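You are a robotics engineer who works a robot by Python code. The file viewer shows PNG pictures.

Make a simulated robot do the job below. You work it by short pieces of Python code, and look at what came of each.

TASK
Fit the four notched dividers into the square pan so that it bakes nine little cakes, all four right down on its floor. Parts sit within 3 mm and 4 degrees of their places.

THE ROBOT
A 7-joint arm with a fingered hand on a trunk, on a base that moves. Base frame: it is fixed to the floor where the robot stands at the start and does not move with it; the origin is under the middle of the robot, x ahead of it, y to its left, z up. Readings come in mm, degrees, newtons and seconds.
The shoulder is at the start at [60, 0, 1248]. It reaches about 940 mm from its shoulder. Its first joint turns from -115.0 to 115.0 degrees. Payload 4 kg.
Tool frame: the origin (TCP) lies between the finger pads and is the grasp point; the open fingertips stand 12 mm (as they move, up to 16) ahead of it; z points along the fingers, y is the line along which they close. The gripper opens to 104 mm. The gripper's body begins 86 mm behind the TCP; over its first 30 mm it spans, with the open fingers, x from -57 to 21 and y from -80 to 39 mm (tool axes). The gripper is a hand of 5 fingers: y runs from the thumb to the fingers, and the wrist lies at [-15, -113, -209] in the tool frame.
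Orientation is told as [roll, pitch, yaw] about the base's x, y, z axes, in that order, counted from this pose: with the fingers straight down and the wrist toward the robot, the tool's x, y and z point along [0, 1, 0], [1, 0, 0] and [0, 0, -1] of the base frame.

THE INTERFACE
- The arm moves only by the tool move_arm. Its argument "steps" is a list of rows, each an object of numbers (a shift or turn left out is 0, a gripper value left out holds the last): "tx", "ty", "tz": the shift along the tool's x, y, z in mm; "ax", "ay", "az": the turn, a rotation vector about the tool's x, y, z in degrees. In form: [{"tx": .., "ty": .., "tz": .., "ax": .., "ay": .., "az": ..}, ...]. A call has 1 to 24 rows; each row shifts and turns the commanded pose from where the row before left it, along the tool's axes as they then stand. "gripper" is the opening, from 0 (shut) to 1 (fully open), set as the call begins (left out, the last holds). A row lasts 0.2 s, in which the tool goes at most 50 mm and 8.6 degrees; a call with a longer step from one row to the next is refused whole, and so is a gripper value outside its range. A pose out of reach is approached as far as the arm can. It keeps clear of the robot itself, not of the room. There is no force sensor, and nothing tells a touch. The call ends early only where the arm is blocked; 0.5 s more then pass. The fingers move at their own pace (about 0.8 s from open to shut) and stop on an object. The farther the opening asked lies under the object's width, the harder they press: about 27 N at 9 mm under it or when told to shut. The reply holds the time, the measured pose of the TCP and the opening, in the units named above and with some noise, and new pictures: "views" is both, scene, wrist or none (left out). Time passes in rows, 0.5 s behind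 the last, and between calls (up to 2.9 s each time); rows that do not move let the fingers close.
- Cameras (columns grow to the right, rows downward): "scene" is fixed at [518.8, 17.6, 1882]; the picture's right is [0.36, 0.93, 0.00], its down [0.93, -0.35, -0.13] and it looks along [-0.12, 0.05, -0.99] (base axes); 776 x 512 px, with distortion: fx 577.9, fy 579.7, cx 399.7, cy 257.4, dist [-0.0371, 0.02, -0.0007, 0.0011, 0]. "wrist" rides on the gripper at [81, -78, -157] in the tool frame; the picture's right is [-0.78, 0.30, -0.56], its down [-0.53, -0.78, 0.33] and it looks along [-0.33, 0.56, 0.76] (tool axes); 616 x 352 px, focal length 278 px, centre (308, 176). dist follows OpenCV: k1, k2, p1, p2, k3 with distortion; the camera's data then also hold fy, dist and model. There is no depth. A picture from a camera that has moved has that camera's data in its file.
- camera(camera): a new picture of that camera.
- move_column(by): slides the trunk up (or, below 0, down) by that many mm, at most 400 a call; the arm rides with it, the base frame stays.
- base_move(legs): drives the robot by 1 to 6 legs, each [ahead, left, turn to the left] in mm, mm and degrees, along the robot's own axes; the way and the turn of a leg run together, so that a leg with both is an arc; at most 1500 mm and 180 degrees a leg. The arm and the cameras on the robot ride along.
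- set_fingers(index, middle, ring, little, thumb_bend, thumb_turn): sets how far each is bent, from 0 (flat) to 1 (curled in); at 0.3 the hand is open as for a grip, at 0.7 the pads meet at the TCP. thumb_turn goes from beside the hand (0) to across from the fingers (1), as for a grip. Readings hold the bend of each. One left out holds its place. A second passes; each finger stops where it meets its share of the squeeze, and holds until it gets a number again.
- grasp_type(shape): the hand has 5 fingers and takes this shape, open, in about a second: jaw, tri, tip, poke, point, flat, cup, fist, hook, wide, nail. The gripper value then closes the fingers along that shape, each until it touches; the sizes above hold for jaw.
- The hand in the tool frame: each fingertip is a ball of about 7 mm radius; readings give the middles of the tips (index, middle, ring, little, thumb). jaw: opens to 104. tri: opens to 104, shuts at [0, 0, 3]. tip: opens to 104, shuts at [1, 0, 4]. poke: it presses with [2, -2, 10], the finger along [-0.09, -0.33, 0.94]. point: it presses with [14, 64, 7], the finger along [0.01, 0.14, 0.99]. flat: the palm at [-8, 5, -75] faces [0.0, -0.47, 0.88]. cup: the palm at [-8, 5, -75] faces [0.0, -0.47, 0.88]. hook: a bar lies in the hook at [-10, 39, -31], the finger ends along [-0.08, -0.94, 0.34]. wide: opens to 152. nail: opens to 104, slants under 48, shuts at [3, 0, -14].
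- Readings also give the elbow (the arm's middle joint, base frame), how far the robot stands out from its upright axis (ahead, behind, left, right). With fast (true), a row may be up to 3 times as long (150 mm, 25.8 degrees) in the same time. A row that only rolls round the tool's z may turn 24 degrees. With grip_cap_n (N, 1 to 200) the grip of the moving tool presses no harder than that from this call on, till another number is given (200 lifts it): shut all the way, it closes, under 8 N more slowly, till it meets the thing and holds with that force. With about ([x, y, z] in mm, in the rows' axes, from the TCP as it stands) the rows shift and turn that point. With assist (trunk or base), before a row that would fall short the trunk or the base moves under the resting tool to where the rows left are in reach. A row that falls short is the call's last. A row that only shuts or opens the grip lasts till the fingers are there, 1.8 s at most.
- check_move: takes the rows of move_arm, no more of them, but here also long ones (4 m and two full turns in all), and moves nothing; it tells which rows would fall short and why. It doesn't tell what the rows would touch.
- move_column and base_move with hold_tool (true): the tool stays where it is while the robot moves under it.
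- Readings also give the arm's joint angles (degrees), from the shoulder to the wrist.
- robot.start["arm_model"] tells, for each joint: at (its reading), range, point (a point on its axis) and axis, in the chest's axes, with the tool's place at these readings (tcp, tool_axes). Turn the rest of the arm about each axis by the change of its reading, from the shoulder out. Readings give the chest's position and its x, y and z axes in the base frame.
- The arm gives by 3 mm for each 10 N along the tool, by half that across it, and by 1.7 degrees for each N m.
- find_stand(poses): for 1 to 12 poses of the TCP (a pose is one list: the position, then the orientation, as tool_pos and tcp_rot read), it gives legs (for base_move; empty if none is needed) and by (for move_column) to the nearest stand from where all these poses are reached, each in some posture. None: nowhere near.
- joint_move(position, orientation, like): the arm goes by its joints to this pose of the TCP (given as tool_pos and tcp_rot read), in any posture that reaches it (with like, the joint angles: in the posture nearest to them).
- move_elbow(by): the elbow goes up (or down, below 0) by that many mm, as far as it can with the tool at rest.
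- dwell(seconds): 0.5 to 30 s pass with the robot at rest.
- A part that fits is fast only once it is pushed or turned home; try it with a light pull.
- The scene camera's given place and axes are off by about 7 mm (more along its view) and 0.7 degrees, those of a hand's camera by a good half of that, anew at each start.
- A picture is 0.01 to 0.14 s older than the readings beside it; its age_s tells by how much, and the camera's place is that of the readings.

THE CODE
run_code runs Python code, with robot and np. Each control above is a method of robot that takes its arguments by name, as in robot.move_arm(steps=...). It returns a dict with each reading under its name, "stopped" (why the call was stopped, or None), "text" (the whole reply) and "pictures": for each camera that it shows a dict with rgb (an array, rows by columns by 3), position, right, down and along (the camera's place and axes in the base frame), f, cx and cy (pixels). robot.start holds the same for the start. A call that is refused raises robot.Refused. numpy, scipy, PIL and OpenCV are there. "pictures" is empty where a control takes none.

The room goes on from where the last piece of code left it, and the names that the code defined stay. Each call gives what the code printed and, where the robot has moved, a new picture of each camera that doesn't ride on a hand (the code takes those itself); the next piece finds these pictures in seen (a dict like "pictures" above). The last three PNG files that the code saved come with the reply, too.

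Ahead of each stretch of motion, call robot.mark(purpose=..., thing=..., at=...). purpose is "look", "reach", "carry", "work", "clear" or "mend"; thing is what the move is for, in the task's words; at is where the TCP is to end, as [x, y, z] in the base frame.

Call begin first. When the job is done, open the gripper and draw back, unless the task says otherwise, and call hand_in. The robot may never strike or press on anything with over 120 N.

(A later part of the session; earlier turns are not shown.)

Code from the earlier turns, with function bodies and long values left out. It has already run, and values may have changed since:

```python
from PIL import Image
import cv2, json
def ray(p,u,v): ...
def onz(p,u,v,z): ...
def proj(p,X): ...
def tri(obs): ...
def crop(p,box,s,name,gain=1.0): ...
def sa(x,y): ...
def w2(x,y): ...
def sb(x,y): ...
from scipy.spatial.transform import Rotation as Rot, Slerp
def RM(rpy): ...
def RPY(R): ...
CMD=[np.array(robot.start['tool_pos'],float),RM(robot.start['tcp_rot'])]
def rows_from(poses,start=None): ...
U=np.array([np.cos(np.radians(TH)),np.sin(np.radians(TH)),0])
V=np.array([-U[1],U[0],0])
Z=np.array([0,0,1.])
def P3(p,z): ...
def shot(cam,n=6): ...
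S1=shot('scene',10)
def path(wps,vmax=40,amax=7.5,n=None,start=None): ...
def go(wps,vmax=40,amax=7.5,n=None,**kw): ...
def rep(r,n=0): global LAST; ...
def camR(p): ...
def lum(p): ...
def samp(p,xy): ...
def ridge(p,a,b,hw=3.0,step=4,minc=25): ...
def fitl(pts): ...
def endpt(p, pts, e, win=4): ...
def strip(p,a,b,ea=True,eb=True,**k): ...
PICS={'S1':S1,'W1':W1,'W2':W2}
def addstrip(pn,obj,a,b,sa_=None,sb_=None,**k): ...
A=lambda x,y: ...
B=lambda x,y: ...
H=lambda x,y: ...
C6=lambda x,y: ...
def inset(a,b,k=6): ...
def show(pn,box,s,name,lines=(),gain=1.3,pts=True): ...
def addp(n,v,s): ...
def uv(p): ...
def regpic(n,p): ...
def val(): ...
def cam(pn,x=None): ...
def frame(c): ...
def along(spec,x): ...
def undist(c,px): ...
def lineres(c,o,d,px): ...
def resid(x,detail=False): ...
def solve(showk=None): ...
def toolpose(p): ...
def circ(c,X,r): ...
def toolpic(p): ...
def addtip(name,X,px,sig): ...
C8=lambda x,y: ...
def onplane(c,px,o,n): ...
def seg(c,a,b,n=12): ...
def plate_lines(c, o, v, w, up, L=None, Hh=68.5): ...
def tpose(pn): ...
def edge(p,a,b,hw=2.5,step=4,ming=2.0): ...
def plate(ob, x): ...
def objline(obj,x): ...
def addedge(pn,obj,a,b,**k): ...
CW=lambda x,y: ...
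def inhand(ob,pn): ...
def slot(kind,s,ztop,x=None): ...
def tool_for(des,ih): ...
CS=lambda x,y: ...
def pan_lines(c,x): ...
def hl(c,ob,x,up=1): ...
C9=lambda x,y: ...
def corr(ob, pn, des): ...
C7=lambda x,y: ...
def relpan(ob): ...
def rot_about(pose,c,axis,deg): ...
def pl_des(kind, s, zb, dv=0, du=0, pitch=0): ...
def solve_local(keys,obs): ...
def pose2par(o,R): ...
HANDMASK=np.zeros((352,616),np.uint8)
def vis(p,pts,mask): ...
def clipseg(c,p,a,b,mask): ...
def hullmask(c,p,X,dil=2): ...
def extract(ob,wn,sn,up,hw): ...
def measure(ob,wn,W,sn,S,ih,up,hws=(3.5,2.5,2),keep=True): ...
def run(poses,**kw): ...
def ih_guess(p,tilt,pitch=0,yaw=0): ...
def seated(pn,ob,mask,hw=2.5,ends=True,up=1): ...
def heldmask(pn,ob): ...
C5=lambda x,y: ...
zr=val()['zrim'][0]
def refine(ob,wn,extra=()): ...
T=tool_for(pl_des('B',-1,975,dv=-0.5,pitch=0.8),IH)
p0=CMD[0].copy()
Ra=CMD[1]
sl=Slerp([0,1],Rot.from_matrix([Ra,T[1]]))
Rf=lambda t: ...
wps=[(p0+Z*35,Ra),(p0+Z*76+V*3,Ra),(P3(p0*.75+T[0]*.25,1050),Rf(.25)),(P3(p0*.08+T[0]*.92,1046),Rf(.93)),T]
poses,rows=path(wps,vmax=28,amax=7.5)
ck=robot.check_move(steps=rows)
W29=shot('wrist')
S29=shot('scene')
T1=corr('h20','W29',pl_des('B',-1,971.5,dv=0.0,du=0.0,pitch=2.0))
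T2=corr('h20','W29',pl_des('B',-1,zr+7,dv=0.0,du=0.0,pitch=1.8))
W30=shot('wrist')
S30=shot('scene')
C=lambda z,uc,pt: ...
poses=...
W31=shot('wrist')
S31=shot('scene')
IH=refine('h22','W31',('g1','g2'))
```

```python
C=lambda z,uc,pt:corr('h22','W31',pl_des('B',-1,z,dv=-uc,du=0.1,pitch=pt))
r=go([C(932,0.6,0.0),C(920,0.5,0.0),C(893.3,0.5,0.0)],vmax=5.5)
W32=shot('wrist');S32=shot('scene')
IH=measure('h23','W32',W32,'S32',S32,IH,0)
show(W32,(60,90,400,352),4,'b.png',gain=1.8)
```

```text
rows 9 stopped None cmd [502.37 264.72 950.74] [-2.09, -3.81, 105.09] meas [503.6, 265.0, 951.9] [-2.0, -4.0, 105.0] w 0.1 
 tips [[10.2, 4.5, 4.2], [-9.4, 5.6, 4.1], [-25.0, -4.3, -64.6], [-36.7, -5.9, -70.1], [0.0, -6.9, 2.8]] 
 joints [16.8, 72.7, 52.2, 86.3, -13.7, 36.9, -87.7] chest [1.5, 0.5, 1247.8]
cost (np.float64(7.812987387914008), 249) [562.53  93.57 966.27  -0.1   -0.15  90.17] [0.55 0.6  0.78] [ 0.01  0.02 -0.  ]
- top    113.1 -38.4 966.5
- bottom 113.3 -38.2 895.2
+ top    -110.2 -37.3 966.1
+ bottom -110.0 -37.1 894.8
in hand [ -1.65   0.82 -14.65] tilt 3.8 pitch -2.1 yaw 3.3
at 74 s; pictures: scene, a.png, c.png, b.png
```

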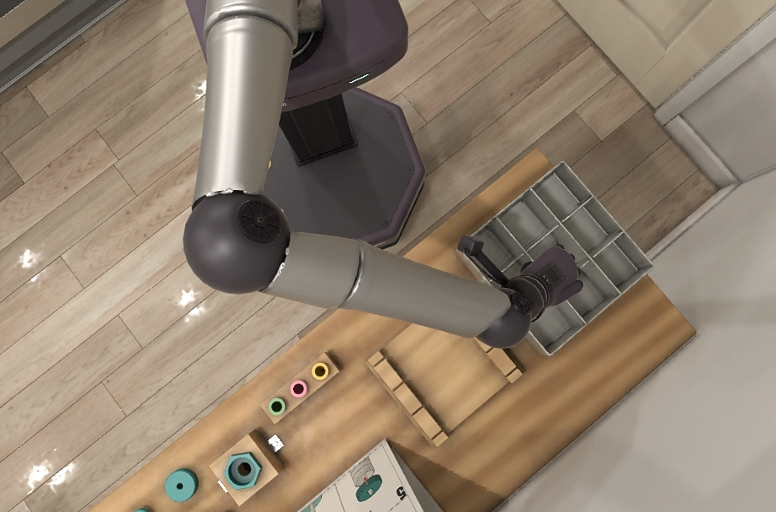

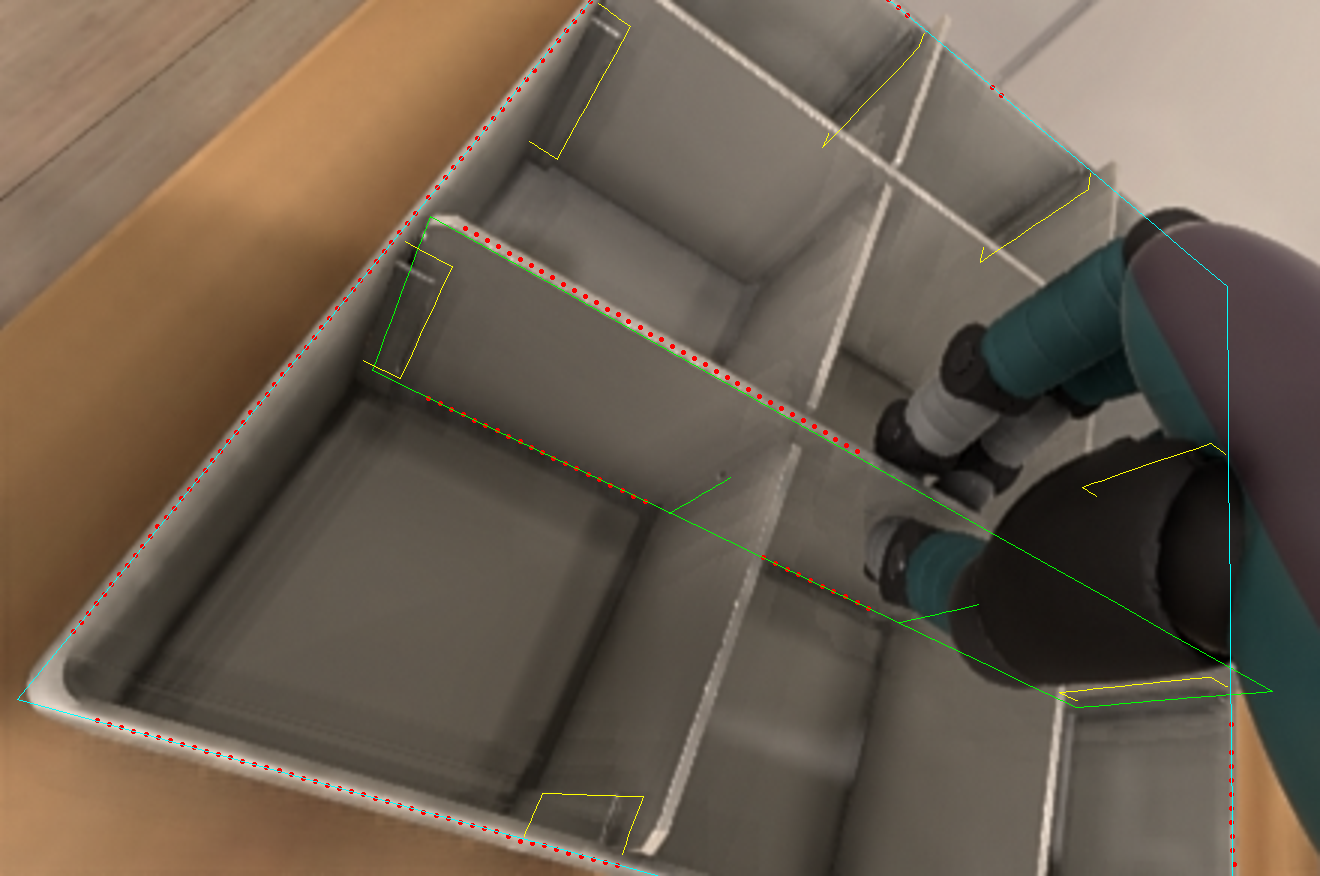

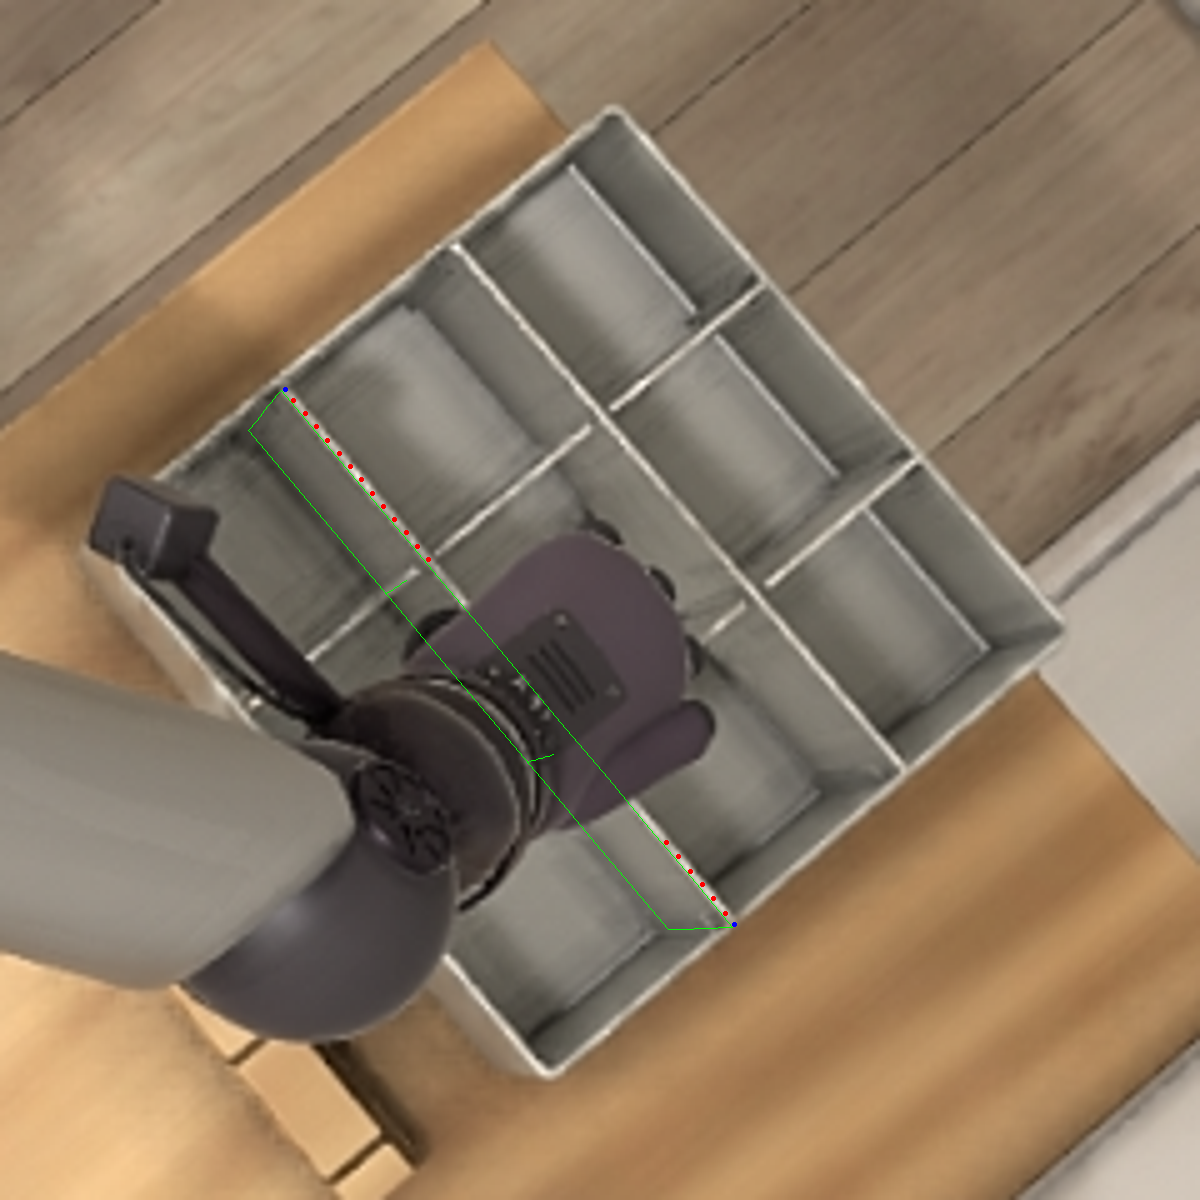

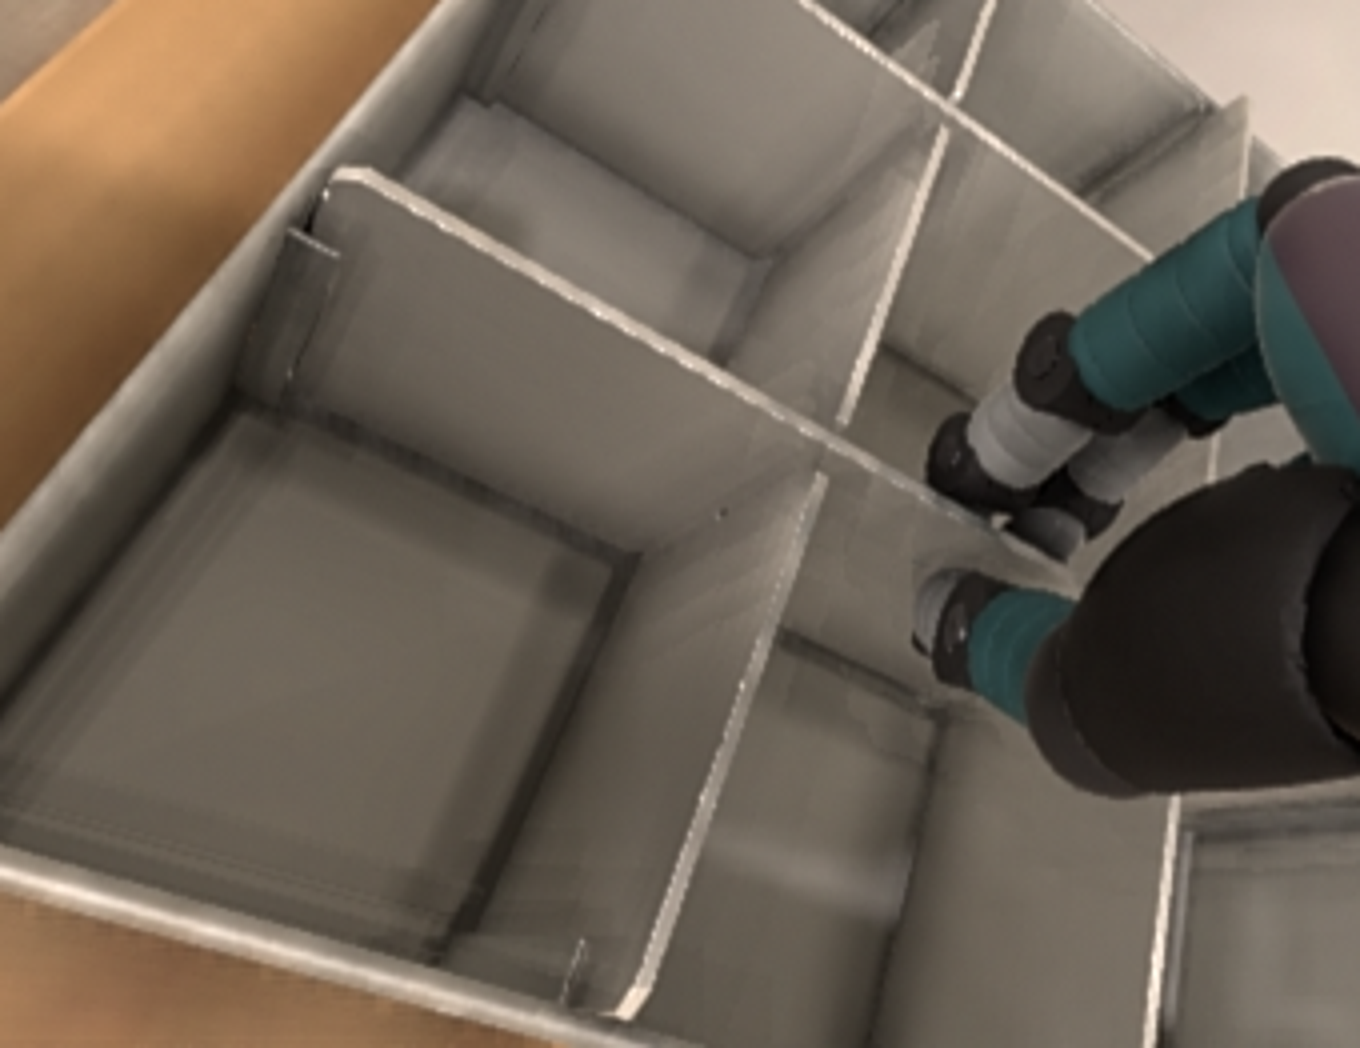

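```python
p0=CMD[0].copy();END=P3(p0-V*120-U*30,1085)
robot.mark(purpose='clear',thing='fourth notched divider and the pan',at=END.tolist())
r=run([(CMD[0].copy(),CMD[1])],gripper=0.22)
W33=shot('wrist')
r=go([(p0+Z*42,CMD[1]),(P3(p0-V*35-U*8,1050),CMD[1]),(END,RM([0,0,95]))],vmax=28)
W34=shot('wrist',10);S34=shot('scene',10)
show(W34,(60,0,460,260),3,'b.png',gain=1.6);crop(S34,(440,140,680,380),5,'c.png',1.2);show(W33,(60,60,420,352),3,'a.png',gain=1.8)
```

```text
rows 1 stopped None cmd [502.37 264.72 950.74] [-2.09, -3.81, 105.09] meas [503.7, 264.7, 951.9] [-2.0, -4.0, 105.0] w 23.1 
 tips [[8.6, 18.9, 3.8], [-8.9, 18.4, 4.8], [-24.6, -7.0, -55.4], [-35.6, -8.8, -63.3], [-1.1, -18.8, 3.3]] 
 joints [16.8, 72.7, 52.2, 86.3, -13.7, 36.9, -87.7] chest [1.5, 0.4, 1247.8]
rows 9 stopped None cmd [ 511.35  141.36 1085.  ] [0.0, 0.0, 95.0] meas [512.0, 140.8, 1086.5] [0.1, 0.1, 95.1] w 23.1 
 tips [[8.7, 18.4, 3.9], [-8.9, 18.4, 4.8], [-24.6, -7.0, -55.4], [-36.3, -8.5, -61.2], [-1.1, -18.8, 3.3]] 
 joints [34.9, 53.0, 57.9, 93.7, -7.5, 49.0, -82.2] chest [1.9, 0.3, 1247.0]
at 79 s; pictures: scene, b.png, c.png, a.png
```

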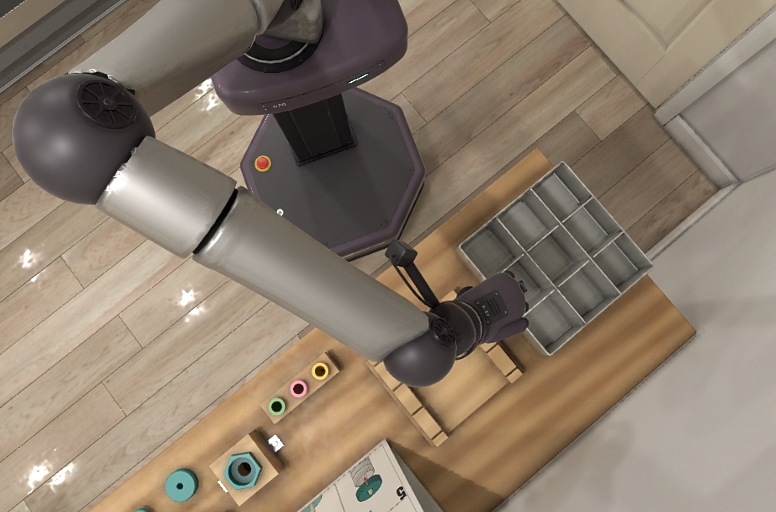

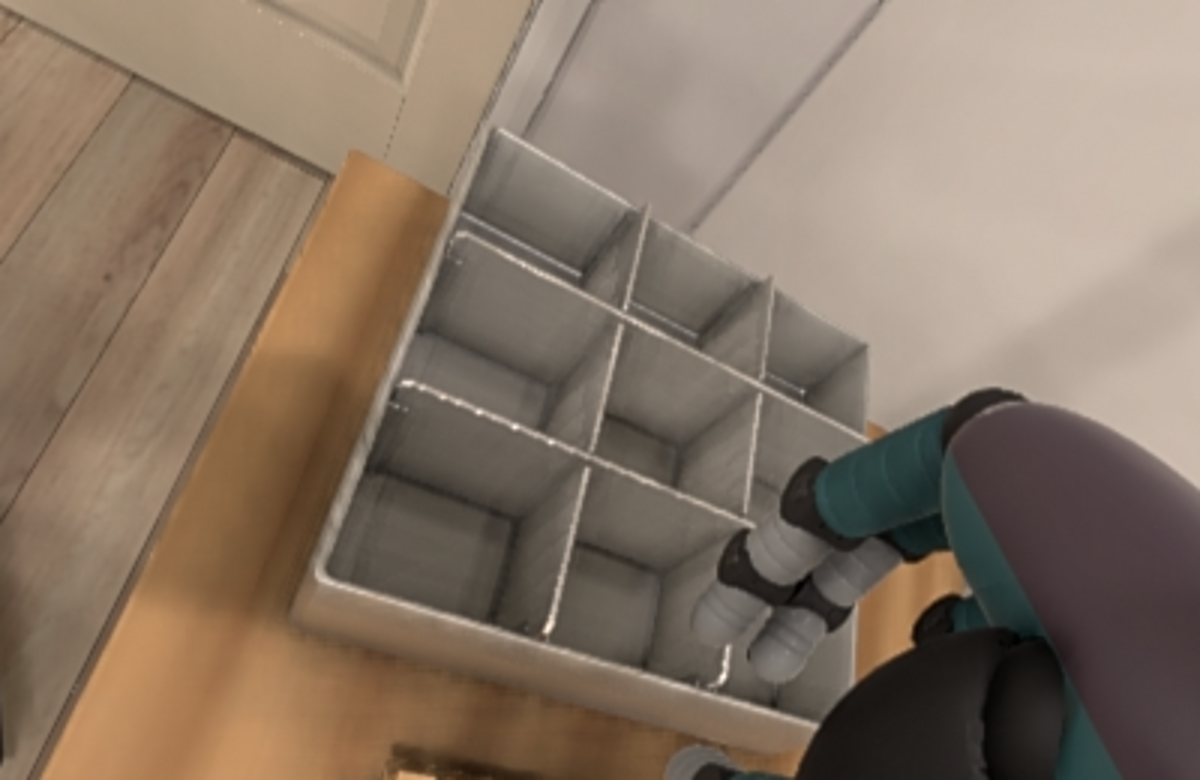

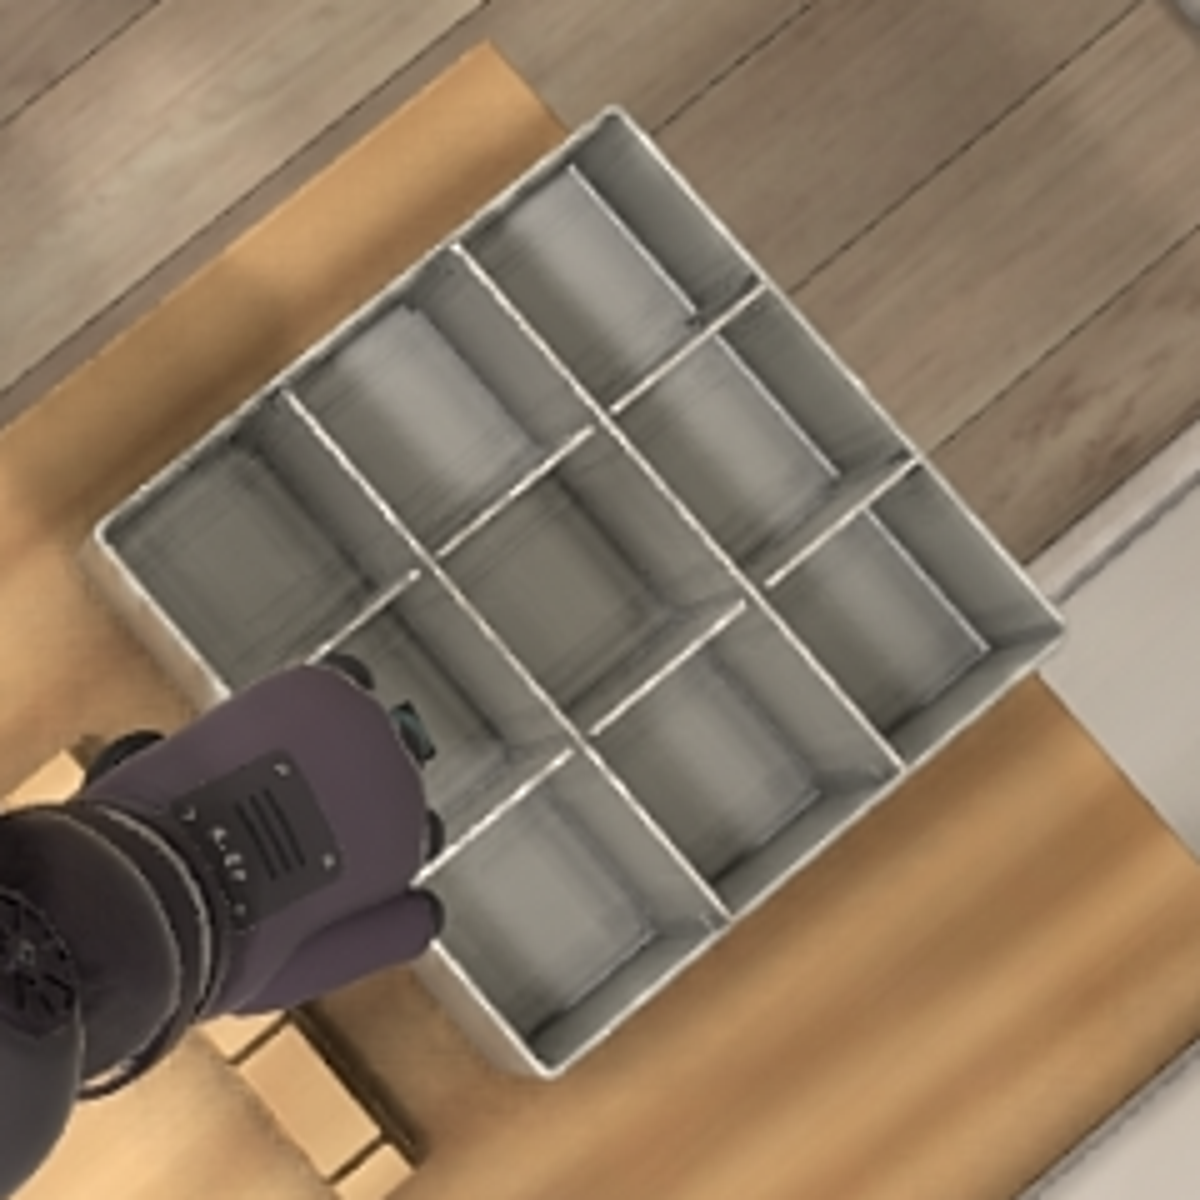

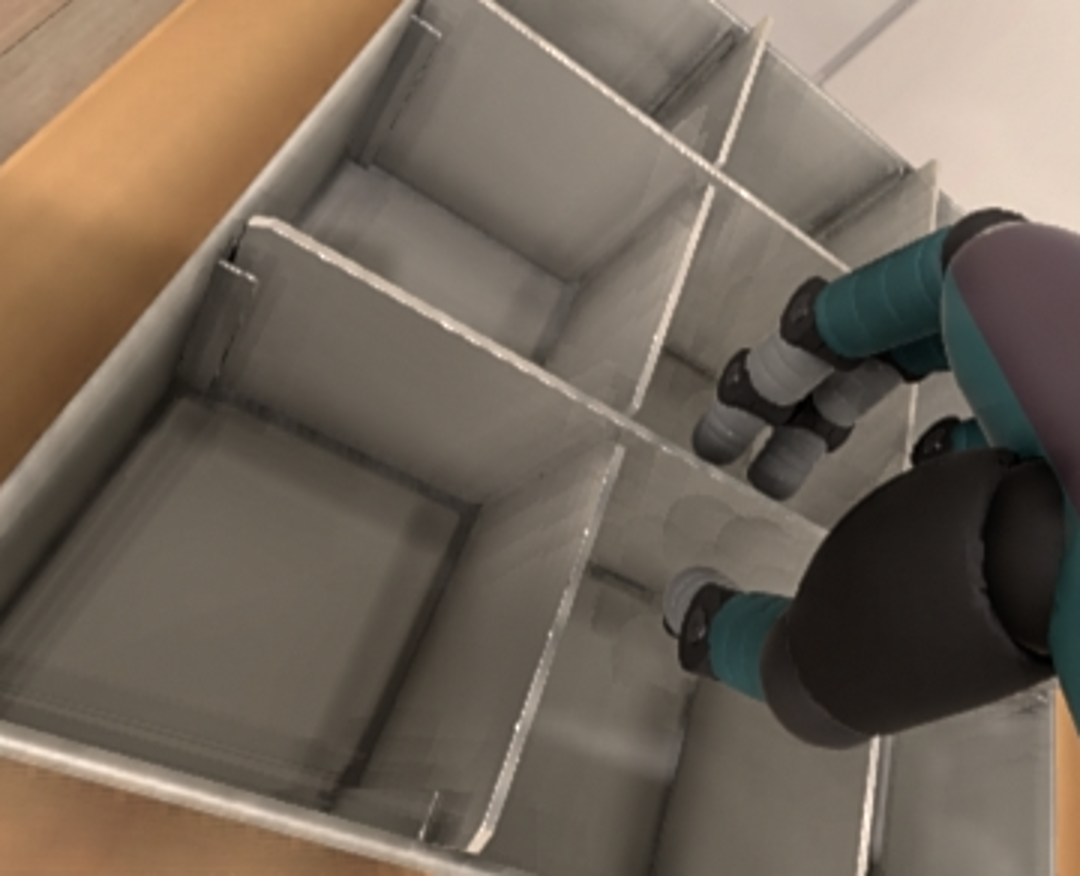

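```python
regpic('W33',W33);regpic('W34',W34);regpic('S34',S34)
x=val();HM=cv2.dilate(HANDMASK,np.ones((9,9),np.uint8));cv2.fillPoly(HM,[np.array([(275,245),(330,240),(420,300),(340,312),(278,280)],np.int32)],1)
mS=np.zeros((512,776),np.uint8);cv2.fillPoly(mS,[np.array([(400,280),(505,265),(532,290),(534,332),(440,370)],np.int32)],1)
init={'gA1':x['g1'],'gA2':x['g2'],'gB1':pose2par(*pl_des('B',1,894,dv=-.5)),'gB2':pose2par(*pl_des('B',-1,894,dv=-.5))}
for k,v in init.items(): addp(k,v,np.array([5,2,10,3,.01,2]) if k[1]=='A' else np.array([2,5,10,3,.01,2]))
for it in range(2):
    obs=[]
    for k in init:
        for pn,m in(('W33',HM),('W34',HM),('S34',mS)): obs+=seated(pn,k,m,hw=2,ends=False)
    for pn in('W33','W34'):
        for nm in('pu+','pu-','pv+','pv-'):
            a,d=objline(nm,val())
            for r_ in clipseg(cam(pn),PICS[pn],a-d*105,a+d*105,HM):
                q=ridge(PICS[pn],*r_,hw=2,minc=12)
                if len(q)>2: obs.append((pn,'line',nm,None,q))
    print(solve_local(list(init)+['W33_t','W33_r','W34_t','W34_r'],obs))
for k in init: print(k,val()[k]);relpan(k)
d=np.abs(S34['rgb']-S1['rgb']).max(2)
Image.fromarray(np.clip(d*4,0,255).astype(np.uint8)).save('a.png')
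```

```text
(np.float64(18.86306733220038), 625)
(np.float64(17.76446227651896), 661)
gA1 [598.7  131.69 966.4    0.3    0.     0.35]
- top    37.8 -111.7 965.8
- bottom 37.8 -111.3 894.6
+ top    38.2 111.7 967.0
+ bottom 38.2 112.0 895.8
gA2 [524.01 130.62 966.78   0.05  -0.     0.15]
- top    -37.3 -112.1 966.7
- bottom -37.3 -112.1 895.5
+ top    -36.2 111.2 966.9
+ bottom -36.2 111.2 895.6
gB1 [560.94 168.58 965.67  -0.32   0.    90.14]
- top    112.1 36.6 966.3
- bottom 112.6 36.6 895.1
+ top    -111.2 37.8 965.0
+ bottom -110.8 37.8 893.8
gB2 [561.54  93.76 965.23  -0.34   0.    90.2 ]
- top    112.2 -38.1 965.9
- bottom 112.6 -38.1 894.7
+ top    -111.2 -37.1 964.6
+ bottom -110.7 -37.1 893.3
at 79 s; pictures: a.png
```

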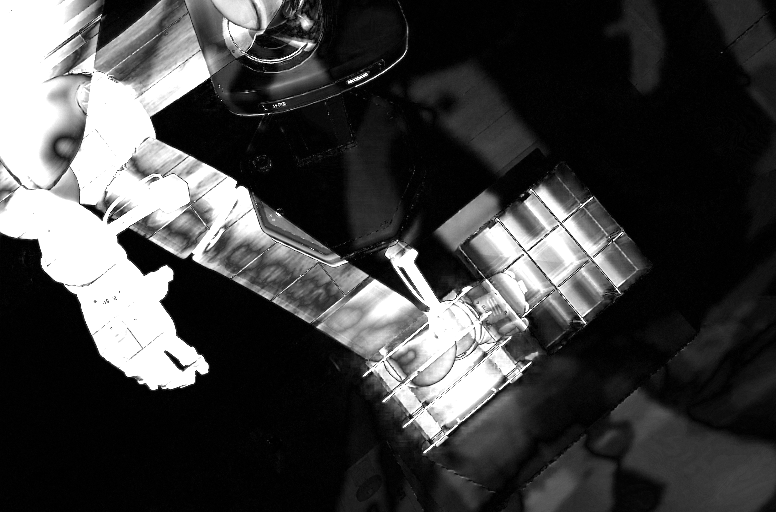

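Request:
hand_in()

```text
Handed in.
```

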